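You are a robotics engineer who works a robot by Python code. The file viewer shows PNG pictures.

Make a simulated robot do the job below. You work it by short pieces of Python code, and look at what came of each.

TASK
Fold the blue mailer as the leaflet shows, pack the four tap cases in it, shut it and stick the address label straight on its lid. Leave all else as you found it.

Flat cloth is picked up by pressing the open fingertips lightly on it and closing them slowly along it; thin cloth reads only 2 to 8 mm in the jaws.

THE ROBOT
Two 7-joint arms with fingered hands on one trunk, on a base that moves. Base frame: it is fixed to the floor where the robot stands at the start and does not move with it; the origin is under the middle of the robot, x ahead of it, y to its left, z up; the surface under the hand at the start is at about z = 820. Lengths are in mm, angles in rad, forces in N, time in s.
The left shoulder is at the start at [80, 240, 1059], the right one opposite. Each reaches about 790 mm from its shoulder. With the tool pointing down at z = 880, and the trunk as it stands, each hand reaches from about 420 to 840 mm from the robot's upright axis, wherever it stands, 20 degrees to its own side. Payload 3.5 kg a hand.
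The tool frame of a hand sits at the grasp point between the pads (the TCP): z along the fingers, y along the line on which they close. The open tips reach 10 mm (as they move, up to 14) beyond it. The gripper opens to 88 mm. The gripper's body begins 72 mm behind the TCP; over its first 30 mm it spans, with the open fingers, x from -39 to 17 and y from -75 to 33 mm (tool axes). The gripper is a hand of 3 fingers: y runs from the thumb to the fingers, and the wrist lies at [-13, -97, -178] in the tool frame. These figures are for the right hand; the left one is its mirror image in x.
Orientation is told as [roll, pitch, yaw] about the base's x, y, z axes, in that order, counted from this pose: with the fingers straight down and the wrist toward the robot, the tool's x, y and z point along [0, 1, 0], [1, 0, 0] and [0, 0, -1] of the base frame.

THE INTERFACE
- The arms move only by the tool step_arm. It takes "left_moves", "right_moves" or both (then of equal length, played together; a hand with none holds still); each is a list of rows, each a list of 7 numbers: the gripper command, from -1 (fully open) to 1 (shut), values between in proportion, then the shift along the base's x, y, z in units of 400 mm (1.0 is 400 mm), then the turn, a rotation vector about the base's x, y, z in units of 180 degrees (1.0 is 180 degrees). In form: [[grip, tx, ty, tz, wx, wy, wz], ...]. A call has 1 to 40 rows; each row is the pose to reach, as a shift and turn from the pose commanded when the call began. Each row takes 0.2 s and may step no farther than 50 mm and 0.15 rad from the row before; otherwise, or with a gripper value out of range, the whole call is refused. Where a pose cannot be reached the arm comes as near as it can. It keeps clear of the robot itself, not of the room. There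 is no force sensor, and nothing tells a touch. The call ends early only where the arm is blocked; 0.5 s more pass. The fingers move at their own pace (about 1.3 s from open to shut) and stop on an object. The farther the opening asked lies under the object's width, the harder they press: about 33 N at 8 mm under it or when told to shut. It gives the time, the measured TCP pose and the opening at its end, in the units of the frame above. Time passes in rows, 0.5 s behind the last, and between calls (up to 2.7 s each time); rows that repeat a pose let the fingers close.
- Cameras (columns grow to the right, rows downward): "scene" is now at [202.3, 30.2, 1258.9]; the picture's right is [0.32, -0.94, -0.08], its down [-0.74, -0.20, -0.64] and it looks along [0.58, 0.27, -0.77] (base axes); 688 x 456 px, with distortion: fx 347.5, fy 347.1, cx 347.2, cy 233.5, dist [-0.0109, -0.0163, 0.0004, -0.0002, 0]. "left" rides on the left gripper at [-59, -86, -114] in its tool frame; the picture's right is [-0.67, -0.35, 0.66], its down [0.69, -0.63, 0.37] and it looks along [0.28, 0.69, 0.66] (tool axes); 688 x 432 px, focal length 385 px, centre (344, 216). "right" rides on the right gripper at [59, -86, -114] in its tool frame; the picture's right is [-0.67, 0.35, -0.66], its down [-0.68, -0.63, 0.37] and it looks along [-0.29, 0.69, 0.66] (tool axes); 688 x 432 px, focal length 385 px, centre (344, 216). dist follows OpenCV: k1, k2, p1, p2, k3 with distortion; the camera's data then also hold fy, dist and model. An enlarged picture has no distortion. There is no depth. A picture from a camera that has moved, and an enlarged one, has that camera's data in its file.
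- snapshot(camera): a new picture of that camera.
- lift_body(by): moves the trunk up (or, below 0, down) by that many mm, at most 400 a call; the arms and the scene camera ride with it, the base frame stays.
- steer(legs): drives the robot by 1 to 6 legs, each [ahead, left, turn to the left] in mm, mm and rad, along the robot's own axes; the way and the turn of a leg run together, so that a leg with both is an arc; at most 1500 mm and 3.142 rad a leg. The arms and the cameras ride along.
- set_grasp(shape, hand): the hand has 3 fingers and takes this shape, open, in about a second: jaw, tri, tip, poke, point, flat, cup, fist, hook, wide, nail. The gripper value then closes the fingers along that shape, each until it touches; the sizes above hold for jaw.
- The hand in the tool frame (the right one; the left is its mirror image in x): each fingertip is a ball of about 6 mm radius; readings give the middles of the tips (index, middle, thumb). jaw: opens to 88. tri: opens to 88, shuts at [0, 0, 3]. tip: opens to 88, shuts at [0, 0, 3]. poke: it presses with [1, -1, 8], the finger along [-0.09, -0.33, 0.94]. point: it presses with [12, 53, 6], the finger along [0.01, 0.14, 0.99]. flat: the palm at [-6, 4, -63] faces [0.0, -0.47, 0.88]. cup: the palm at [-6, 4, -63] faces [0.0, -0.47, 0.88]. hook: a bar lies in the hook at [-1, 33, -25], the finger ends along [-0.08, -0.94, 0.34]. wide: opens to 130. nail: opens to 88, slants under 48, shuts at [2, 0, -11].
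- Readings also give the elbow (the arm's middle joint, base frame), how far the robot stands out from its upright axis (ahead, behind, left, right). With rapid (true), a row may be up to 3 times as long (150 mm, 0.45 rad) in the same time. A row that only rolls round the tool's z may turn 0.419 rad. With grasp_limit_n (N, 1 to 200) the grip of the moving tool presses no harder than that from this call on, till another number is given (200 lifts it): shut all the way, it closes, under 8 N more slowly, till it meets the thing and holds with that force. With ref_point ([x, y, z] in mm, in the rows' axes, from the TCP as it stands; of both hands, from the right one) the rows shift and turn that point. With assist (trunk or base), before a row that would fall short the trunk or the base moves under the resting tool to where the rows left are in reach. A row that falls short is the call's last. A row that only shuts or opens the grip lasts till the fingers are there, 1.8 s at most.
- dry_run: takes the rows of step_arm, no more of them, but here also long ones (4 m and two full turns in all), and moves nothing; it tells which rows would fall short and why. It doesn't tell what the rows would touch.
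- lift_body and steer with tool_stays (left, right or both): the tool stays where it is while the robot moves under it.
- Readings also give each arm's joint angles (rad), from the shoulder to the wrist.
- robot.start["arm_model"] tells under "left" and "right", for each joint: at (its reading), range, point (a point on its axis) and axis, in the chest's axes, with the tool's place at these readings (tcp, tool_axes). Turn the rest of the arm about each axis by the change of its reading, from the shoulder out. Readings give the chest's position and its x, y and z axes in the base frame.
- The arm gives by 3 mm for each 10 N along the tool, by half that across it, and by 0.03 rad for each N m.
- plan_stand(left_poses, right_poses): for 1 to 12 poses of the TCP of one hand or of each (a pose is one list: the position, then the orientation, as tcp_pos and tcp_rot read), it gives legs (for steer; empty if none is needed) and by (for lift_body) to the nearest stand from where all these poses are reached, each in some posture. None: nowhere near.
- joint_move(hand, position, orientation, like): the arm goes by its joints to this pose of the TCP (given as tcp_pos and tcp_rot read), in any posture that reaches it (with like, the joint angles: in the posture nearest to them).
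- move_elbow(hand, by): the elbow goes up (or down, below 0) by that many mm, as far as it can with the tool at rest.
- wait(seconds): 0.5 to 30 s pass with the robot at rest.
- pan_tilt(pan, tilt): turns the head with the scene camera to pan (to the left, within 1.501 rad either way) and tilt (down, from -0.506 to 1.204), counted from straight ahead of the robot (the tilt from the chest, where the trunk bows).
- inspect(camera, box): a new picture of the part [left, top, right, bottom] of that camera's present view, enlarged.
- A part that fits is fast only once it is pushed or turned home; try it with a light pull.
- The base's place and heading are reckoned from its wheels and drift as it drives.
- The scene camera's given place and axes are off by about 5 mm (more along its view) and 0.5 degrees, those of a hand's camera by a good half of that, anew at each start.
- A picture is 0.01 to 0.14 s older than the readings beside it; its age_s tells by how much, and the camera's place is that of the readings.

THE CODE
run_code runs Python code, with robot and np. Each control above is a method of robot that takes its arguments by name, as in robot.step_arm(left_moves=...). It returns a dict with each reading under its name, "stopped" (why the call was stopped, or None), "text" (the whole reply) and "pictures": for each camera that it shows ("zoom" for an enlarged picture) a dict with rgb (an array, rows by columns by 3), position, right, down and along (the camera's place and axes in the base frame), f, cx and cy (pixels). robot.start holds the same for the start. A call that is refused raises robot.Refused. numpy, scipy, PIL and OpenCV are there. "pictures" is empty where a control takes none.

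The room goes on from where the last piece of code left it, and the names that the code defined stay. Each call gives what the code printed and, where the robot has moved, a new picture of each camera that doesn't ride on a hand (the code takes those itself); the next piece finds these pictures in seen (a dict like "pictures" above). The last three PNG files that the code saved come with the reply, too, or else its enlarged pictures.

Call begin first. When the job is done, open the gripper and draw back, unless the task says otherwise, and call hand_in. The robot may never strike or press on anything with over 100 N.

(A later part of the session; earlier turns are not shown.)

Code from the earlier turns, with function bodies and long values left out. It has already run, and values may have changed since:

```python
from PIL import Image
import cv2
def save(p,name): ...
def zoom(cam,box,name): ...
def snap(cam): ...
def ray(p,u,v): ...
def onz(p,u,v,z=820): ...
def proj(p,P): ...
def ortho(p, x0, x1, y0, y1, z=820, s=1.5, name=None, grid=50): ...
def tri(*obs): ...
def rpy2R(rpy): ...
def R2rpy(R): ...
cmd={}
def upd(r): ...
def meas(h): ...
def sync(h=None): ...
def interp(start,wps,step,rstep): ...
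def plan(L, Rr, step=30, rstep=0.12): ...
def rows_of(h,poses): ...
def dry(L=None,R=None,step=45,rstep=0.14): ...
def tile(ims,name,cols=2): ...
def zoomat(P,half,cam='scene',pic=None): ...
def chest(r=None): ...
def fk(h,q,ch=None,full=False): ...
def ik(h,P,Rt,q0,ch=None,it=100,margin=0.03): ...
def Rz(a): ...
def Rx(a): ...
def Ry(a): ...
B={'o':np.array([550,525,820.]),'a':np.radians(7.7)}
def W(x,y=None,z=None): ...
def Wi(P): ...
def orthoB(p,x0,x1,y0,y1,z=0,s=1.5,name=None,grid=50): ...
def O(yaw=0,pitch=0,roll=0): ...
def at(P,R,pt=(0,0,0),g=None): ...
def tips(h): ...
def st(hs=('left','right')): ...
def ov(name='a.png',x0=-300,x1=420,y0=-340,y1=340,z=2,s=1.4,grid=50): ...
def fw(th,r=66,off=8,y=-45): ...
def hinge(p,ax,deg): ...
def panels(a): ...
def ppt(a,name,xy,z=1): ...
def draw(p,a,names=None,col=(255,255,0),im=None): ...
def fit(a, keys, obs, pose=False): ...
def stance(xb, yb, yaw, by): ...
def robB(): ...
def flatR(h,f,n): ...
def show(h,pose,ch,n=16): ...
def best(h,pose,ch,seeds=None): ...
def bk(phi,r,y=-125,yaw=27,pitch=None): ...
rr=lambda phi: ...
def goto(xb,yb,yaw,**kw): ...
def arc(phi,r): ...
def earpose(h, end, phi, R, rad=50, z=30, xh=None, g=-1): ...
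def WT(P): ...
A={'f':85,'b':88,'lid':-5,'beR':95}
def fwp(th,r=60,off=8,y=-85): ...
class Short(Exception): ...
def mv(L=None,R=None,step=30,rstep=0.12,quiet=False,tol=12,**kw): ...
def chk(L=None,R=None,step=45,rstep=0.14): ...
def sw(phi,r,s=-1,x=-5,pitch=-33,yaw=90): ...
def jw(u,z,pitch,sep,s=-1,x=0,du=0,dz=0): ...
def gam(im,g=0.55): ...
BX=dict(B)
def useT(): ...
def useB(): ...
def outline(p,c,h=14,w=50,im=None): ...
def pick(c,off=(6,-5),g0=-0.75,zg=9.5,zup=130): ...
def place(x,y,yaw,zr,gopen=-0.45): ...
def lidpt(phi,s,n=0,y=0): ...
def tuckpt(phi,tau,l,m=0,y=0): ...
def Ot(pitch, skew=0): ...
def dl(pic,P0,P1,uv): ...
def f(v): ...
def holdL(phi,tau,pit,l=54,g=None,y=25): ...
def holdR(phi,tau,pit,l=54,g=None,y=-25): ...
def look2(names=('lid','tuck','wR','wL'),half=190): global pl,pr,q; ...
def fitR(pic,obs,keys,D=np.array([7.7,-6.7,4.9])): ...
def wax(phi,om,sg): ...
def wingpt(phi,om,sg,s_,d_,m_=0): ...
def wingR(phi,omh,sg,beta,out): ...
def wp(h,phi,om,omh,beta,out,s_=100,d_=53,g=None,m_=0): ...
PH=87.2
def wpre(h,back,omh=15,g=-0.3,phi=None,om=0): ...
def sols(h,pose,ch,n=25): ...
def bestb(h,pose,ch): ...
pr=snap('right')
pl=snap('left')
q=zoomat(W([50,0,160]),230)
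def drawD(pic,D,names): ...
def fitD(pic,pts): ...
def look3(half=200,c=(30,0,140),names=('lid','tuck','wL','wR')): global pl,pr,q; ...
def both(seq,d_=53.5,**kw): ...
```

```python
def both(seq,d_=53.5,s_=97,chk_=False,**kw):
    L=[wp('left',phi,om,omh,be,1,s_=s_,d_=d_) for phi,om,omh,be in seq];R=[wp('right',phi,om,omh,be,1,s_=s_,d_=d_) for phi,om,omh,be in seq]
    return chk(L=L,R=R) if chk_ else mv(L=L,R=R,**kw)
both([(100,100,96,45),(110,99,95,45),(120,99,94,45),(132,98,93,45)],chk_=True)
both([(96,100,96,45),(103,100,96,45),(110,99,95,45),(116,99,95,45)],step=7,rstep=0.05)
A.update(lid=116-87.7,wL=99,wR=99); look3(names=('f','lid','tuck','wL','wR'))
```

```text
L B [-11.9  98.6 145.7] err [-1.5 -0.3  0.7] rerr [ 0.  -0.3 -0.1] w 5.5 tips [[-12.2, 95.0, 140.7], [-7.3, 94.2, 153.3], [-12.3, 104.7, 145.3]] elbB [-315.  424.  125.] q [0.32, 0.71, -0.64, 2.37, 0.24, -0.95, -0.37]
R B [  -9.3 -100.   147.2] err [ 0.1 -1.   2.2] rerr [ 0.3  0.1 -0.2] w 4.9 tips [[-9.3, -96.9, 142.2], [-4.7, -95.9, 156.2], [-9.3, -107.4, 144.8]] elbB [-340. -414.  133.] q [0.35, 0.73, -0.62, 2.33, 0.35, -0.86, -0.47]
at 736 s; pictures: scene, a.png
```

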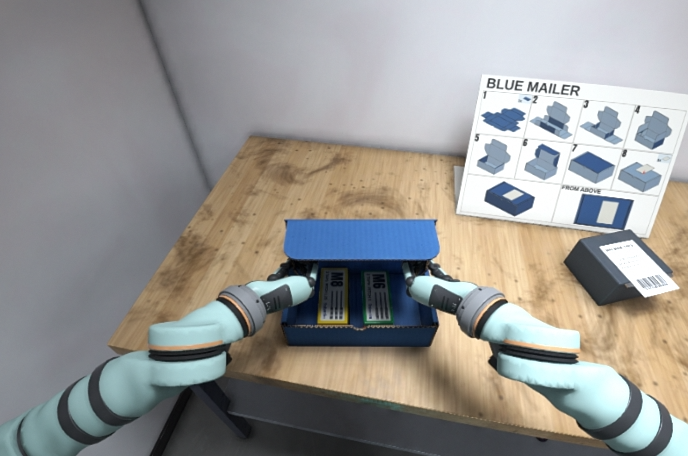

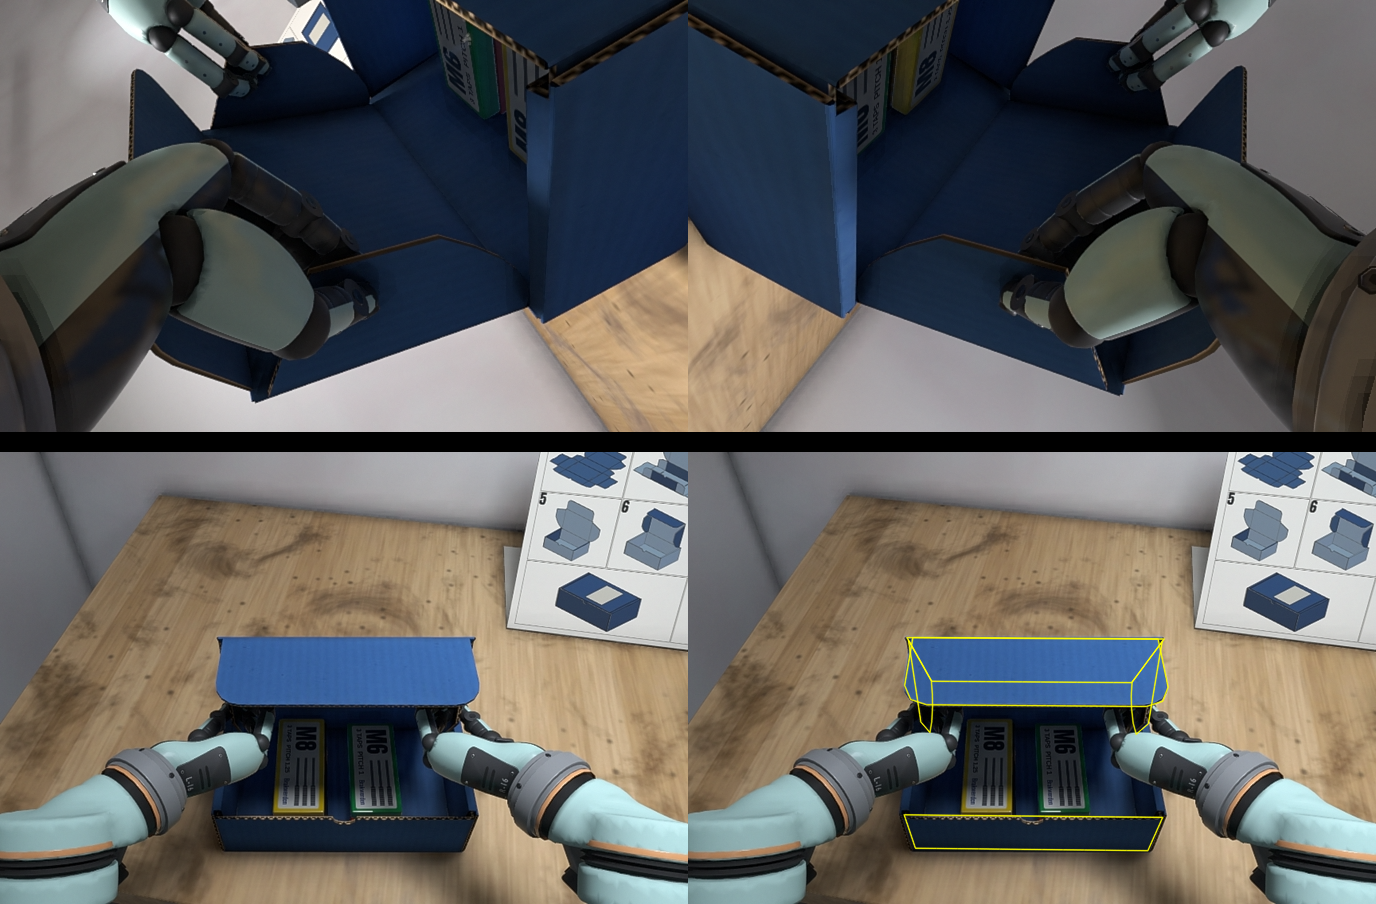

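```python
both([(121,98,94,46),(127,98,93,48),(133,97,92,49)],step=6,rstep=0.05)
A.update(lid=133-87.7,wL=97,wR=97); look3(half=170,c=(-20,0,110),names=('f','lid','tuck','wL','wR'))
```

```text
L B [-27.1 100.3 115.2] err [-1.7 -0.6  0.2] rerr [ 0.1 -0.2  0.1] w 5.4 tips [[-26.5, 96.8, 110.2], [-24.6, 95.4, 123.5], [-27.2, 106.4, 115.0]] elbB [-377.  419.  107.] q [0.12, 0.66, -0.66, 2.27, -0.24, -0.52, -0.49]
R B [ -24.6 -102.   116.2] err [-0.1 -1.1  1.2] rerr [ 0.1  0.2 -0.3] w 5.6 tips [[-23.6, -99.1, 111.2], [-23.2, -97.6, 125.0], [-23.8, -109.5, 114.1]] elbB [-397. -405.  105.] q [0.15, 0.67, -0.63, 2.23, -0.06, -0.44, -0.65]
at 738 s; pictures: scene, a.png
```

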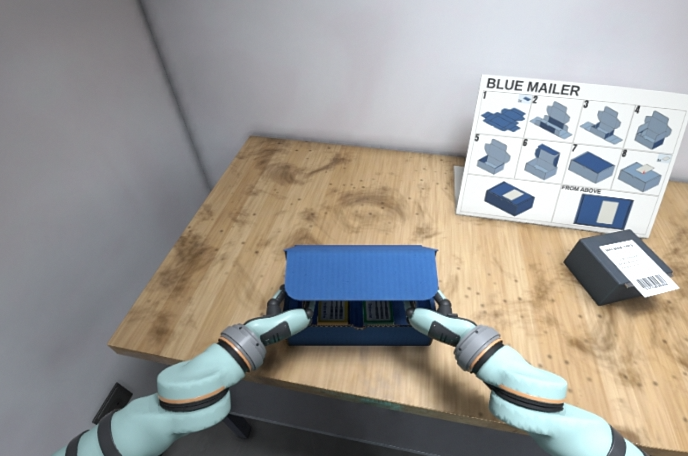

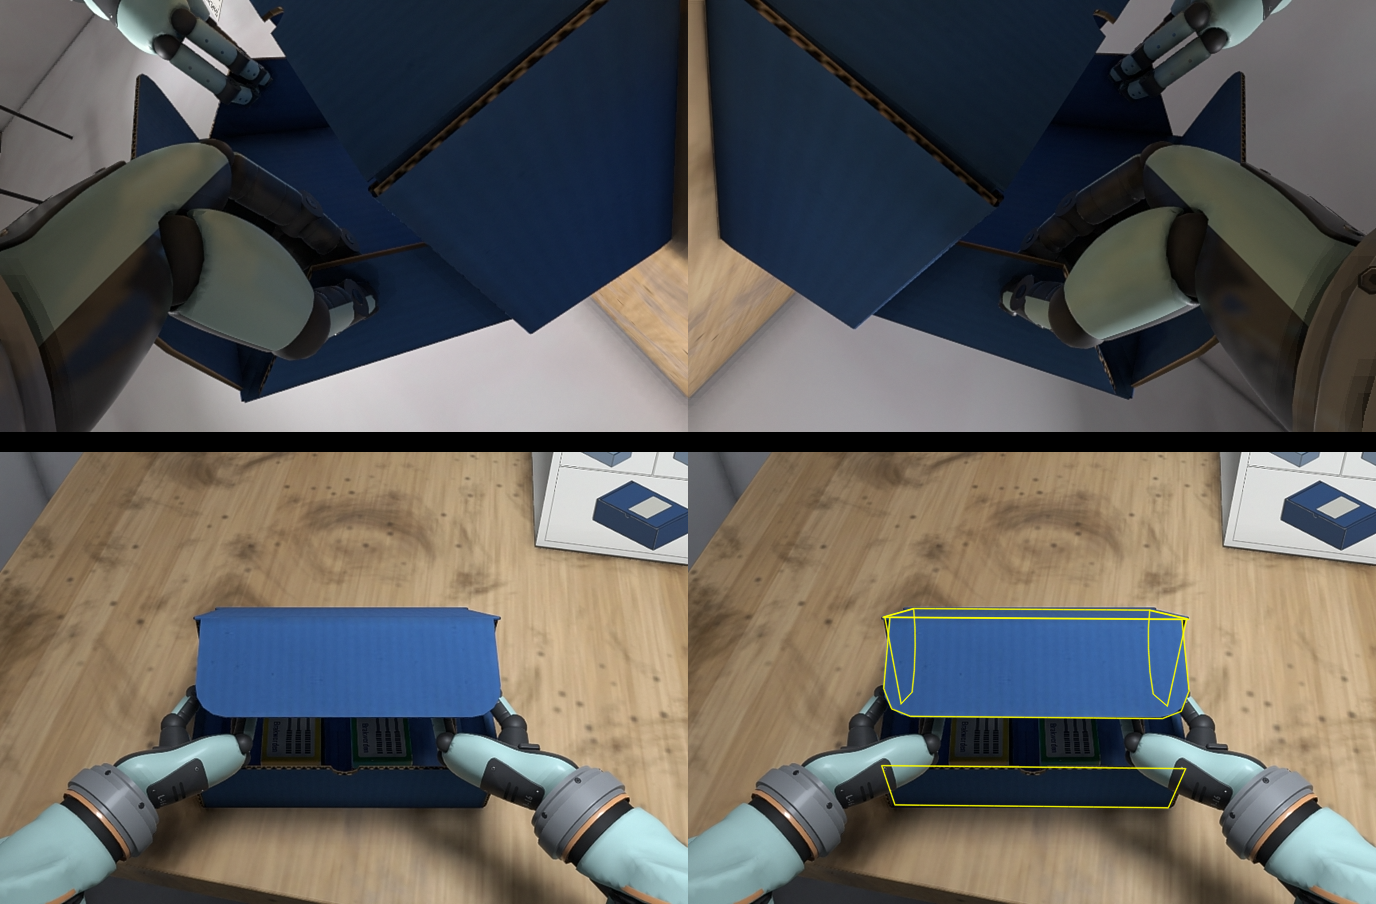

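```python
both([(133,91,90,49)],step=4,rstep=0.05)
mv(L=[(None,None,0.6),(None,None,0.25)],R=[(None,None,0.6),(None,None,0.25)],grasp_limit_n=200); upd(robot.wait(seconds=1.0)); st()
look3(half=170,c=(-20,0,110),names=('f','lid','tuck','wL','wR'))
```

```text
L B [-26.9 106.6 115.1] err [-1.2 -0.   0.3] rerr [-0.4 -0.3  0.1] w 5.0 tips [[-26.3, 103.1, 110.0], [-23.6, 101.9, 125.7], [-26.3, 112.2, 114.9]] elbB [-374.  432.  115.] q [0.13, 0.71, -0.66, 2.27, -0.22, -0.5, -0.49]
R B [ -24.1 -106.8  116.5] err [ 0.7 -0.2  1.7] rerr [ 0.3  0.1 -0.1] w 5.3 tips [[-23.2, -104.0, 111.5], [-22.8, -101.7, 126.5], [-23.7, -112.8, 116.4]] elbB [-392. -417.  120.] q [0.16, 0.73, -0.63, 2.23, -0.04, -0.41, -0.65]
L B [-26.  106.5 113.8] err [-0.3 -0.1 -1. ] rerr [-0.1 -0.2  0. ] w 28.4 tips [[-22.3, 84.6, 109.0], [-21.5, 83.6, 122.6], [-23.0, 128.3, 113.2]] elbB [-371.  432.  113.] q [0.13, 0.71, -0.66, 2.27, -0.22, -0.5, -0.49]
R B [ -24.3 -107.7  114. ] err [ 0.5 -1.1 -0.8] rerr [ 0.2  0.1 -0.1] w 32.7 tips [[-22.1, -84.3, 108.9], [-19.6, -86.3, 123.8], [-22.2, -130.9, 113.7]] elbB [-392. -414.  120.] q [0.17, 0.73, -0.64, 2.23, -0.04, -0.42, -0.65]
L B [-26.  106.5 113.8] err [-0.3 -0.1 -1. ] rerr [-0.1 -0.2  0. ] w 28.4 tips [[-22.3, 84.6, 109.0], [-21.5, 83.6, 122.6], [-23.0, 128.3, 113.2]] elbB [-371.  432.  113.] q [0.13, 0.71, -0.66, 2.27, -0.22, -0.5, -0.49]
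R B [ -24.3 -107.7  114. ] err [ 0.5 -1.1 -0.8] rerr [ 0.2  0.1 -0.1] w 32.7 tips [[-22.1, -84.3, 108.9], [-19.6, -86.3, 123.8], [-22.2, -130.9, 113.7]] elbB [-392. -414.  120.] q [0.17, 0.73, -0.64, 2.23, -0.04, -0.42, -0.65]
at 746 s; pictures: scene, a.png
```

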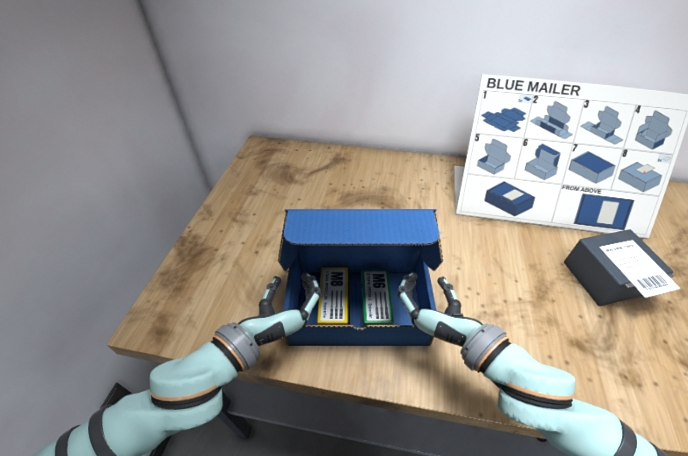

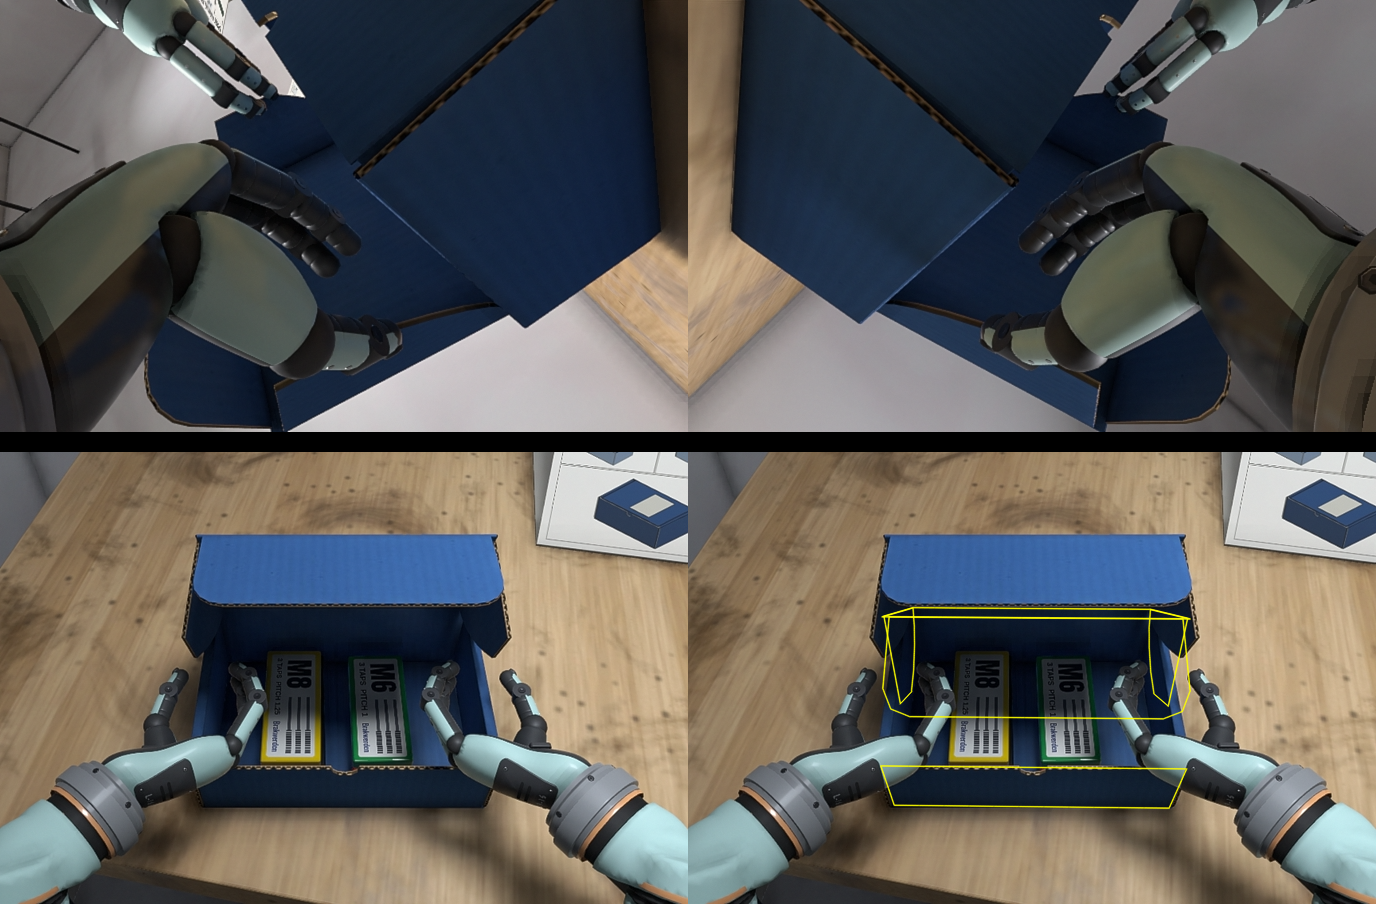

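```python
A.update(lid=22,wL=80,wR=80)
obs=[(q,'lid',(300,108.5),(196,535-452)),(q,'lid',(300,-108.5),(497,536-452)),(q,'tuck',(371,0),(349,606-452)),
     (q,'wL',(270,176),(182,638-452)),(q,'wR',(270,-176),(510,639-452)),(q,'wL',(216,176),(191,656-452)),(q,'wR',(216,-176),(501,657-452)),
     (q,'f',(-76,116.5),(204,808-452)),(q,'f',(-76,-116.5),(483,808-452))]
fit(A,['lid','tuck','wL','wR'],obs,pose=True); print(B,BX); 
q2=zoomat(W([20,0,120]),110)
Image.fromarray(cv2.resize(draw(q2,A,['f','lid','tuck','wL','wR']),None,fx=2,fy=2)).save('a.png')
zl=robot.inspect(camera='left',box=[380,230,600,370])['pictures']['zoom']; zr=robot.inspect(camera='right',box=[100,230,320,370])['pictures']['zoom']
tile([gam(zl['rgb']),gam(zr['rgb'])],'b.png',2)
```

```text
['lid', 'tuck', 'wL', 'wR'] [21.7 66.6 79.8 79.5 -1.2  0.3  0.4] res [ 0.2  0.8  0.4  0.  -0.2 -0.  -2.  -1.5  3.8 -1.9  2.1  2.3 -4.2  2.
  1.7 -1.  -2.1  0.1]
{'o': array([488.1, 401.2, 821.7]), 'a': np.float64(0.3312350988304216)} {'o': array([489.3, 401.3, 821.7]), 'a': np.float64(0.3245300952518491)}
at 746 s; pictures: a.png, b.png
```

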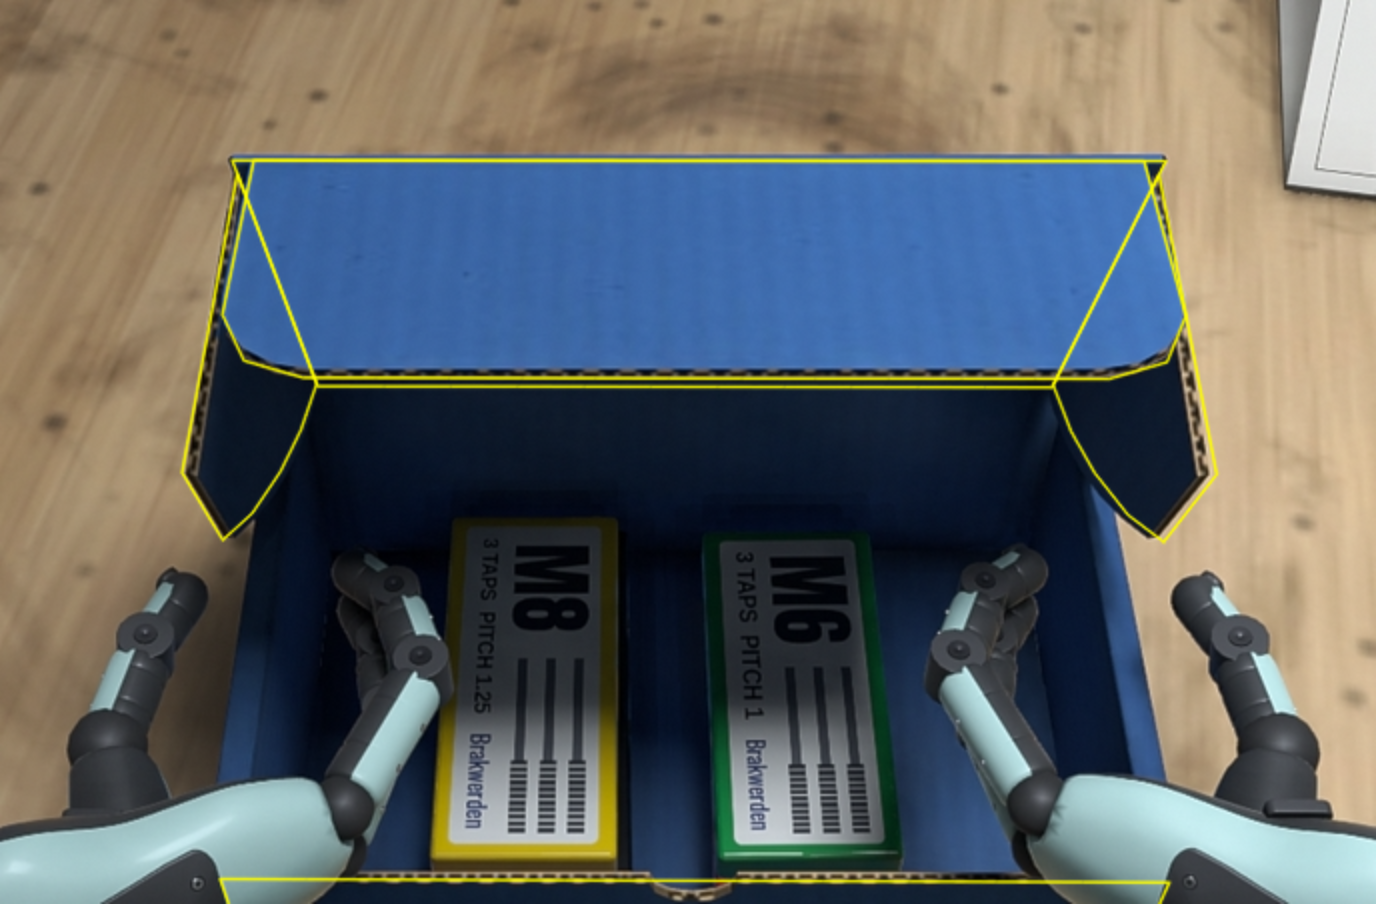

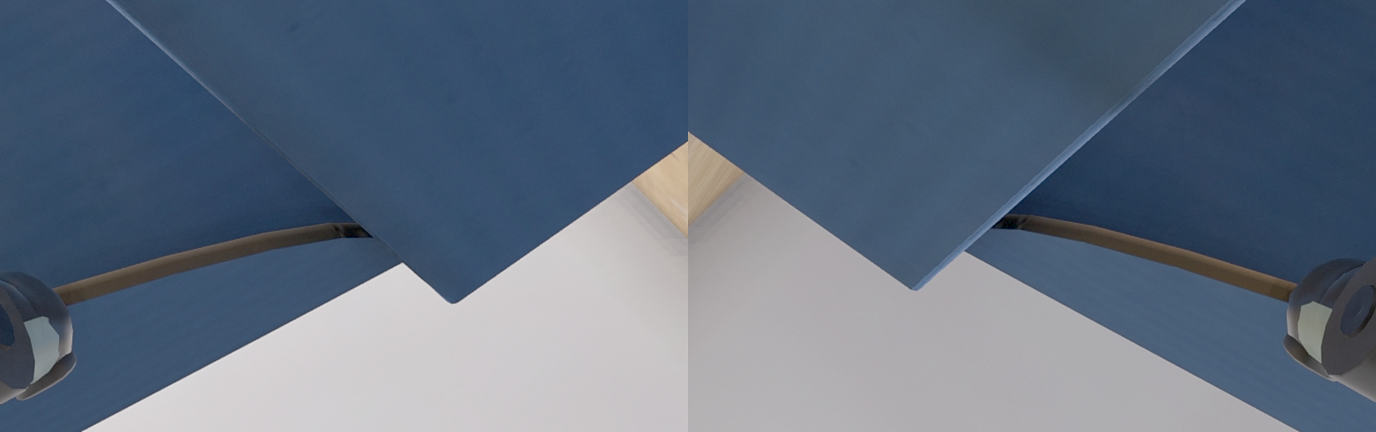

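```python
BX=dict(B)
DL=np.array([3.5,-1,2]); DR=np.array([4.5,1,2.])
mv(L=[(None,None,-0.2)],R=[(None,None,-0.2)],quiet=True)
both([(131,82,88,48),(122,80,86,46),(114,80,85,45),(109.4,80,85,45)],d_=53,s_=98,step=8)
mv(L=[(None,None,0.3),(None,None,0.7),(None,None,1)],R=[(None,None,0.3),(None,None,0.7),(None,None,1)],grasp_limit_n=25,quiet=True); upd(robot.wait(seconds=0.6)); st()
look3(half=170,c=(-20,0,110),names=('f','lid','tuck','wL','wR'))
```

```text
L B [ -2.  114.8 156.3] err [ 0.  -2.  -0.1] rerr [ 0.  -0.1  0.1] w 54.9 tips [[-2.0, 82.8, 148.9], [3.5, 82.6, 161.9], [3.7, 147.0, 156.3]] elbB [-266.  485.  220.] q [0.55, 1.04, -0.72, 2.37, 0.56, -0.83, -0.31]
R B [  -0.2 -117.   156.3] err [ 0.8 -0.1 -0.1] rerr [-0.1 -0.  -0.3] w 50.9 tips [[-2.1, -84.6, 149.9], [4.1, -84.8, 163.2], [4.3, -149.8, 156.0]] elbB [-293. -469.  236.] q [0.63, 1.09, -0.78, 2.3, 0.65, -0.68, -0.44]
L B [ -1.9 115.2 156.6] err [ 0.  -1.7  0.2] rerr [-0.  -0.2  0. ] w 0.0 tips [[-1.2, 111.0, 150.5], [3.9, 110.2, 162.5], [0.3, 120.1, 155.7]] elbB [-266.  485.  220.] q [0.55, 1.04, -0.72, 2.37, 0.56, -0.83, -0.32]
R B [   1.1 -116.4  155.4] err [ 2.1  0.5 -1. ] rerr [-0.1 -0.  -0.2] w 5.2 tips [[1.5, -113.7, 152.7], [4.8, -112.6, 159.7], [2.4, -122.3, 156.3]] elbB [-294. -474.  233.] q [0.63, 1.08, -0.78, 2.3, 0.65, -0.68, -0.44]
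at 753 s; pictures: scene, a.png
```

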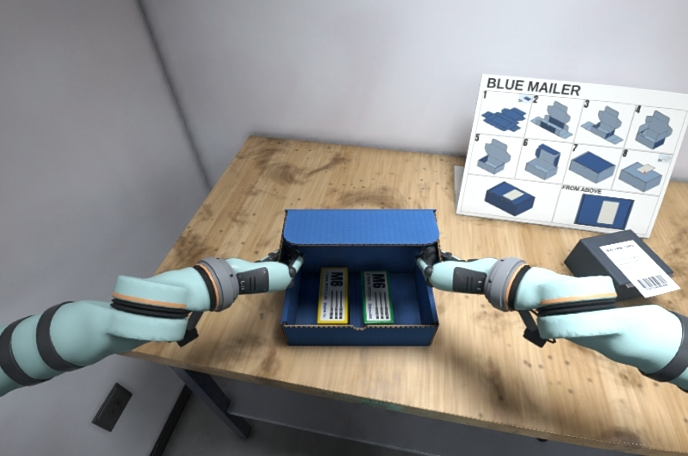

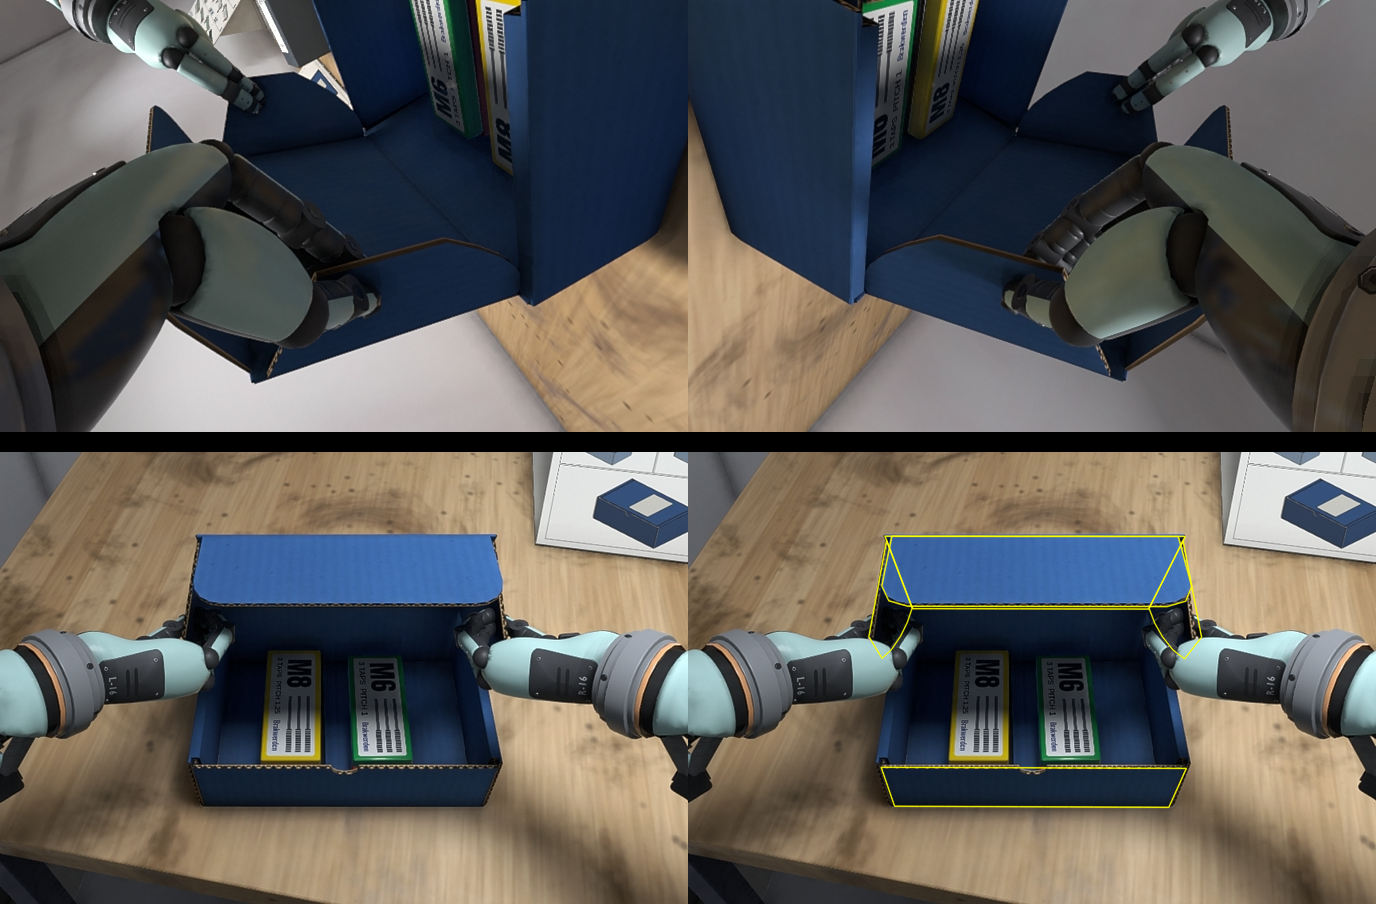

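```python
both([(109.4,90,90,45),(109.4,97,94,45)],d_=53,s_=98,step=5,rstep=0.05)
both([(115,97,94,45),(121,97,94,46),(127,97,93,48),(134,96,92,49)],d_=53,s_=97.5,step=6,rstep=0.05)
mv(R=[wp('right',134,91,90,49,1,s_=97.5,d_=53)],step=4,quiet=True)
mv(R=[(None,None,0.6),(None,None,0.25)],grasp_limit_n=25,quiet=True); upd(robot.wait(seconds=1.0)); st()
A.update(lid=134-87.7,wL=96,wR=90)
look3(half=170,c=(-20,0,110),names=('f','lid','tuck','wL','wR'))
```

```text
L B [ -3.  100.7 156.1] err [-0.6 -0.2 -0.2] rerr [ 0.  -0.1 -0. ] w 0.0 tips [[-1.7, 96.4, 150.3], [2.8, 97.6, 162.4], [-1.1, 105.5, 154.1]] elbB [-265.  446.  170.] q [0.51, 0.84, -0.7, 2.39, 0.45, -1.08, -0.17]
R B [  -0.5 -101.6  156.4] err [ 0.9 -0.7  0.1] rerr [-0.1  0.1  0. ] w 3.1 tips [[-1.1, -98.6, 152.3], [6.4, -99.0, 166.0], [0.2, -106.6, 156.3]] elbB [-295. -440.  185.] q [0.56, 0.89, -0.72, 2.33, 0.52, -0.94, -0.26]
L B [-27.3 101.5 113.3] err [-1.2 -0.4 -0.5] rerr [ 0.  -0.3  0. ] w 0.0 tips [[-24.1, 97.1, 108.2], [-24.1, 98.1, 121.2], [-24.7, 106.2, 112.2]] elbB [-366.  435.  114.] q [0.15, 0.71, -0.73, 2.27, -0.41, -0.55, -0.29]
R B [ -25.5 -101.5  115. ] err [-0.3  0.4  1.2] rerr [ 0. -0.  0.] w 4.0 tips [[-24.3, -98.0, 109.1], [-22.4, -97.3, 122.4], [-23.9, -105.9, 113.7]] elbB [-393. -410.  119.] q [0.18, 0.73, -0.68, 2.22, -0.24, -0.42, -0.46]
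L B [-27.1 101.7 113.8] err [-1.  -0.2  0. ] rerr [ 0.  -0.2  0. ] w 0.0 tips [[-23.9, 97.4, 108.7], [-23.9, 98.4, 121.7], [-25.1, 108.3, 112.8]] elbB [-366.  435.  114.] q [0.15, 0.71, -0.73, 2.27, -0.41, -0.56, -0.29]
R B [ -24.2 -106.4  112. ] err [ 1.1  0.1 -1.6] rerr [ 0.1  0.  -0. ] w 32.5 tips [[-21.5, -84.0, 106.7], [-21.1, -85.1, 121.8], [-21.9, -128.7, 111.9]] elbB [-388. -421.  127.] q [0.19, 0.77, -0.69, 2.22, -0.22, -0.4, -0.47]
at 761 s; pictures: scene, a.png
```

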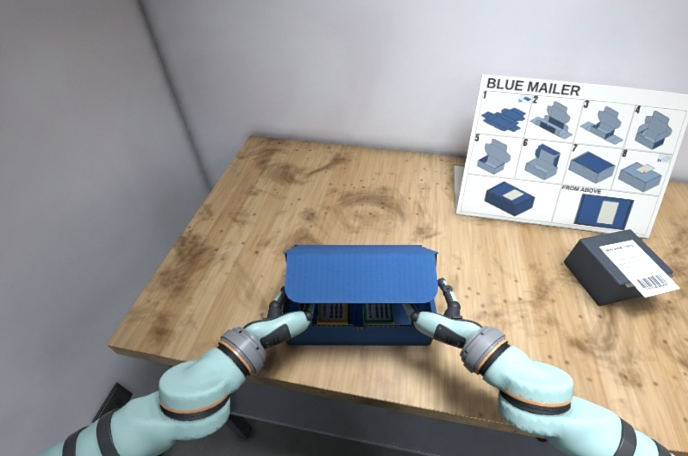

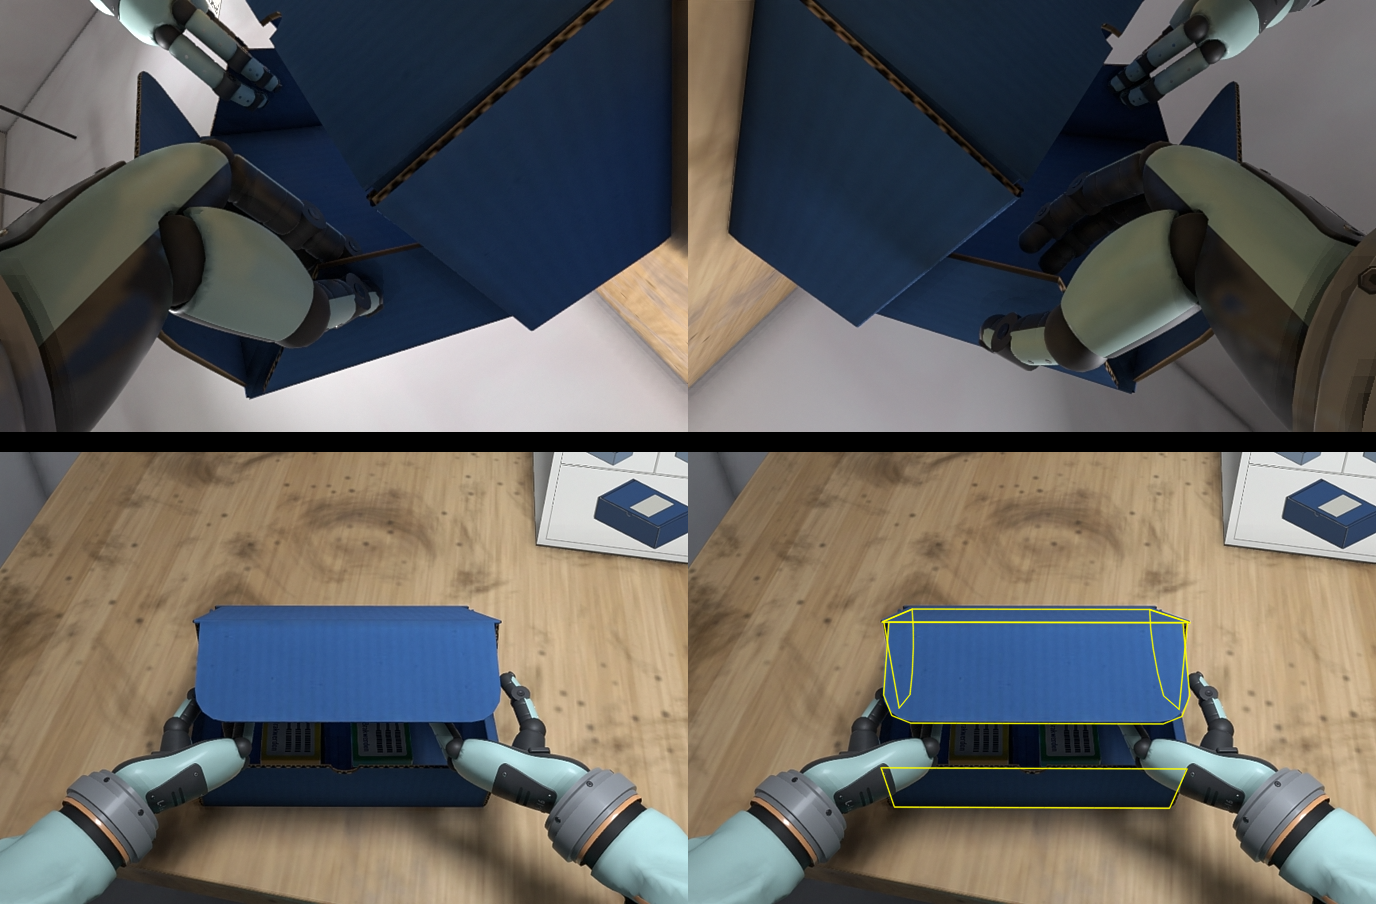

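```python
from scipy.optimize import brentq
DV=np.array([5,0,1.])
def vj(phi,tau,l=48,g=-0.3,y=0,up=0,mf=0):
    sep=56.3-43.6*g
    Pt=tuckpt(phi,tau,l,-7,y)
    sf=brentq(lambda s:np.linalg.norm(lidpt(phi,s,-7-mf,y)-Pt)-sep,60,165)
    Pf=lidpt(phi,sf,-7-mf,y); d=Pf-Pt; pit=-np.degrees(np.arctan2(d[2],d[0]))
    R=O(0,pit); P,R,_=at((Pf+Pt)/2+DV,R,(0,0,3))
    return (P-R[:,2]*up,R,g),sf,pit
for a in ((134,60),(134,66),(140,85),(146,100),(150,103),(156,103)): v=vj(*a); print(a,Wi(v[0][0]).round(),round(v[1]),round(v[2]))
P,R,_=cmd['right']
R1=[(P+Rz(B['a'])@[-42,0,2],R,0.25),(P+Rz(B['a'])@[-42,-75,12],R,0.25)]
R2=[at([-30,-215,190],O(60,-20,-20),g=-0.3),at([-10,-170,245],O(25,-5)),vj(134,58,y=-40,up=60)[0],vj(134,58,up=45)[0]]
chk(R=R1+R2)
mv(R=R1,step=15,grasp_limit_n=25); 
chk(R=R2+[vj(134,58)[0],vj(140,85)[0],vj(146,100)[0],vj(156,103)[0]])
```

```text
(134, 60) [-32.   0. 180.] 124 5
(134, 66) [-31.   0. 177.] 123 2
(140, 85) [-34.  -0. 154.] 115 -11
(146, 100) [-32.  -0. 134.] 104 -19
(150, 103) [-33.   0. 125.] 101 -23
(156, 103) [-37.   0. 112.] 101 -29
R B [ -67.  -180.3  126.1] err [0.4 1.3 0.5] rerr [0.2 0.  0.1] w 32.5 tips [[-64.3, -157.8, 120.8], [-63.8, -159.0, 135.9], [-64.6, -202.5, 125.9]] elbB [-456. -467.  174.] q [-0.08, 0.98, -0.45, 2.35, -0.28, -0.18, -0.43]
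at 763 s; pictures: scene
```

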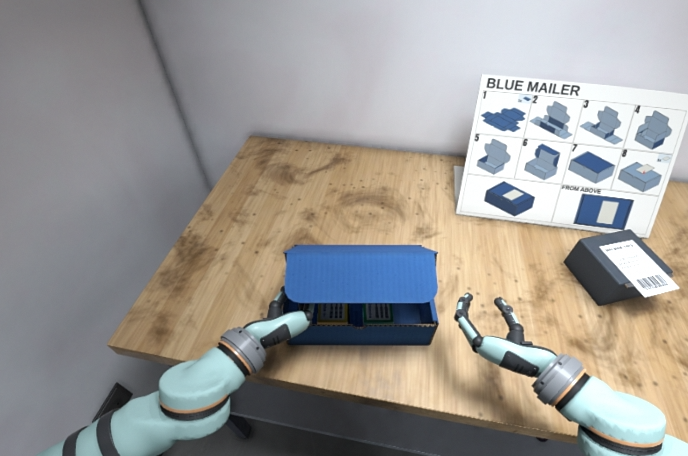

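```python
mv(R=R2,step=30)
pr=snap('right'); q=zoomat(W([-20,0,150]),190)
tile([pr['rgb'],drawD(pr,DV,['lid','tuck','f']),q['rgb']],'a.png',2)
```

```text
R B [-25.6   2.1 224.4] err [ 0.9  2.1 -0.9] rerr [ 0.  -0.2  0.2] w 56.5 tips [[7.5, 6.8, 218.3], [8.0, -6.9, 218.7], [-60.9, 1.8, 225.8]] elbB [-119. -300.  411.] q [1.7, 0.67, -1.24, 1.97, 1.8, -1.94, 2.23]
at 768 s; pictures: scene, a.png
```

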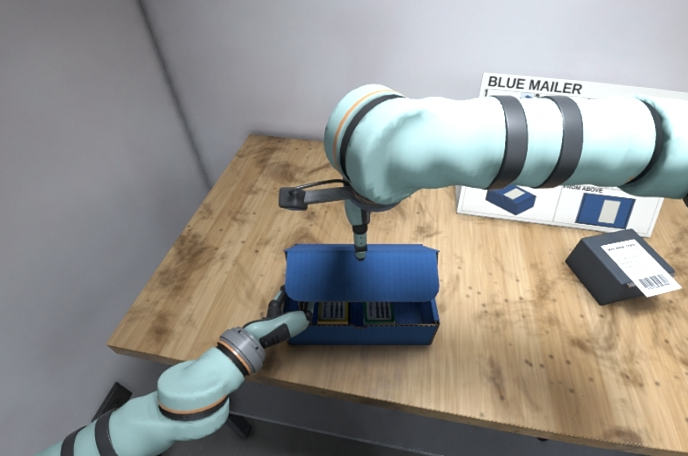

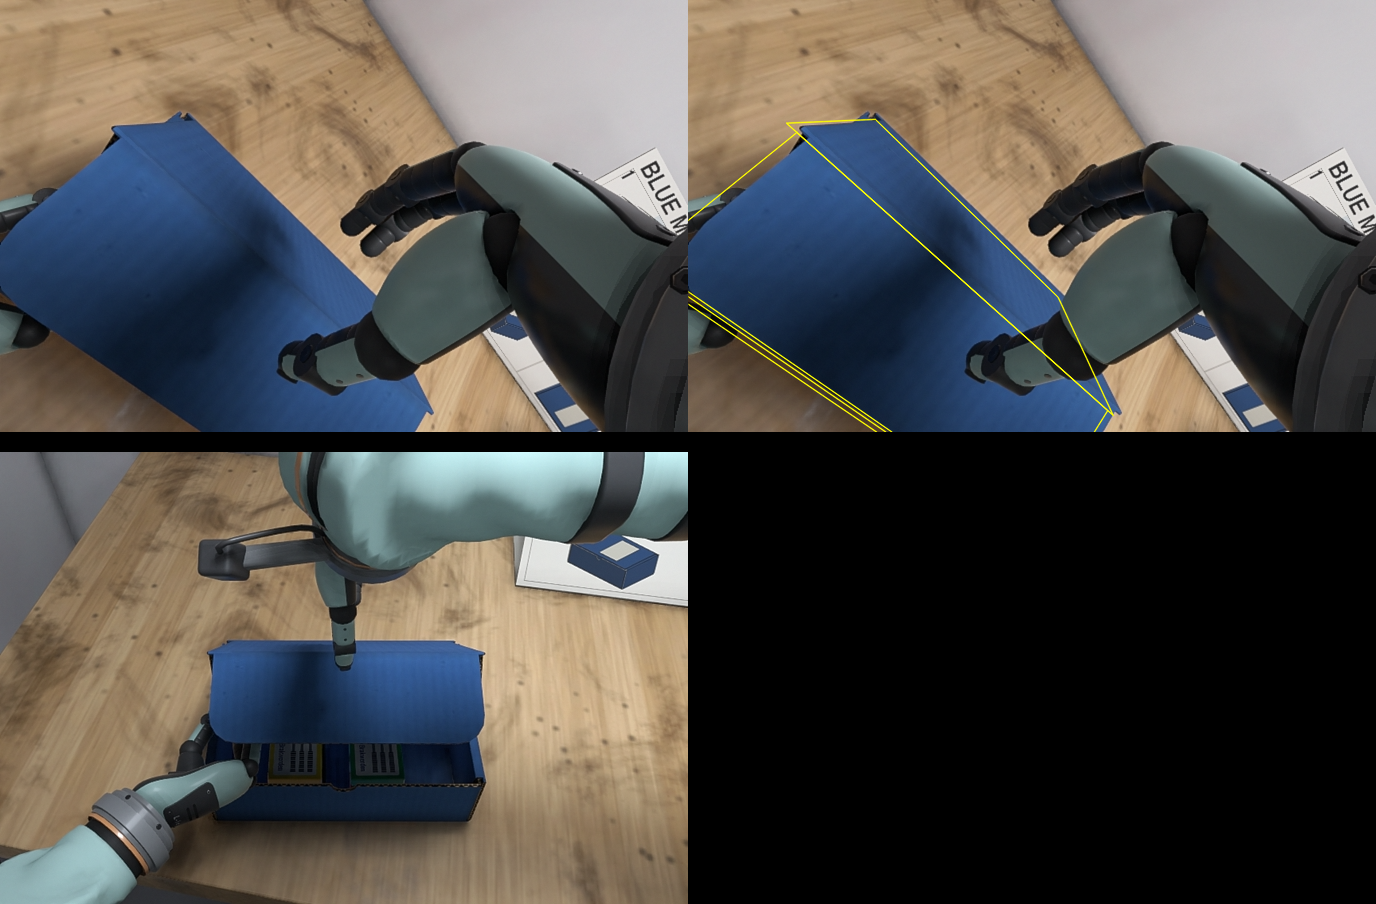

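```python
dv=fitD(pr,[(ppt(A,'lid',(300,108.5),0),(111,127)),(ppt(A,'lid',(300,-108.5),0),(433,414)),(ppt(A,'lid',(153,108.5),0),(181,113))])
DV=np.array([8.5,-2,0.])
mv(R=[vj(134,58,up=15)[0],vj(134,58,up=2)[0]],step=8)
pr=snap('right'); pl=snap('left'); q=zoomat(W([-20,0,150]),150)
tile([pl['rgb'],pr['rgb'],q['rgb']],'a.png',2)
```

```text
[ 6.  -2.5  1.9] [-3.8 -3.7 -2.5  0.6 10.6  6.2]
R B [-26.7  -2.1 180.9] err [ 1.3 -0.1 -0.7] rerr [-0.1 -0.1 -0.3] w 56.5 tips [[6.4, 2.4, 174.8], [6.8, -11.3, 175.1], [-62.0, -2.1, 182.4]] elbB [-118. -304.  375.] q [1.59, 0.65, -1.28, 1.99, 1.67, -1.92, 2.25]
at 771 s; pictures: scene, a.png
```

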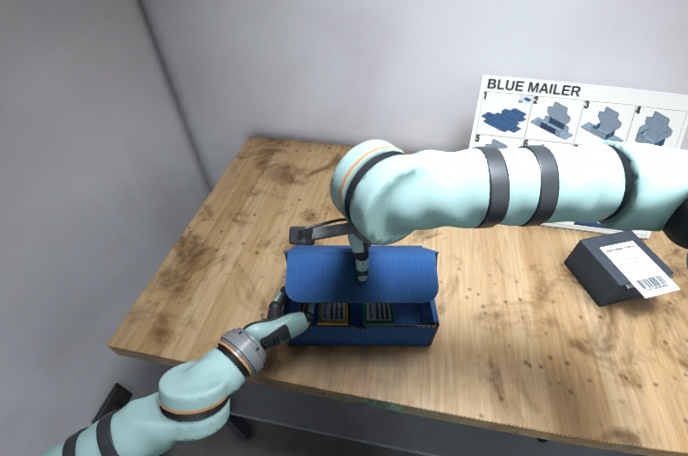

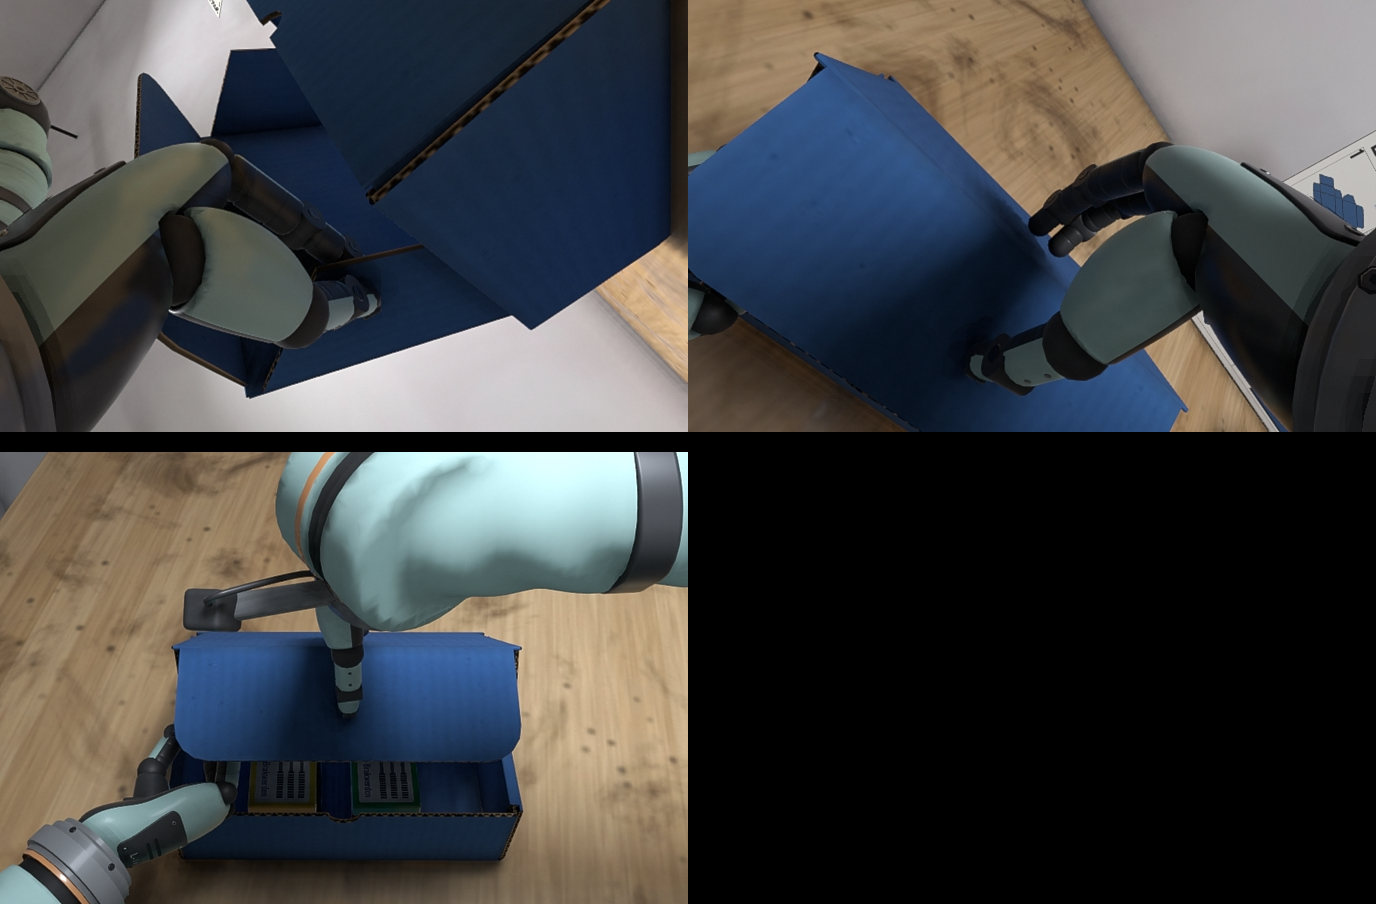

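```python
DV=np.array([7,-2,1.])
mv(R=[vj(135,65)[0]],step=5)
mv(L=[wp('left',134,91,90,49,1,s_=97.5,d_=53)],step=4,quiet=True)
mv(L=[(None,None,0.6),(None,None,0.25)],grasp_limit_n=200,quiet=True); upd(robot.wait(seconds=1.0)); st()
pr=snap('right'); pl=snap('left'); q=zoomat(W([-20,0,130]),150)
tile([pl['rgb'],pr['rgb'],q['rgb'],draw(q,A,['f','lid','tuck'])],'a.png',2)
```

```text
R B [-29.6  -3.1 175.9] err [ 1.1 -1.1  0.9] rerr [-0.3  0.3 -0.2] w 56.0 tips [[3.9, 1.4, 172.4], [4.3, -12.3, 172.9], [-64.9, -3.2, 174.5]] elbB [-121. -299.  375.] q [1.59, 0.64, -1.31, 2.05, 1.58, -1.94, 2.33]
L B [-26.8 104.6 114.7] err [-0.5 -2.   1.1] rerr [-0.3 -0.1  0.1] w 31.2 tips [[-24.2, 82.5, 109.5], [-22.1, 82.5, 123.5], [-23.7, 127.6, 114.6]] elbB [-357.  445.  123.] q [0.16, 0.76, -0.73, 2.28, -0.38, -0.54, -0.29]
R B [-29.5  -3.2 175.7] err [ 1.1 -1.2  0.7] rerr [-0.3  0.3 -0.2] w 57.5 tips [[4.0, 1.3, 172.2], [4.3, -12.4, 172.7], [-64.4, -2.9, 173.9]] elbB [-119. -303.  375.] q [1.59, 0.64, -1.31, 2.05, 1.58, -1.94, 2.33]
at 775 s; pictures: scene, a.png
```

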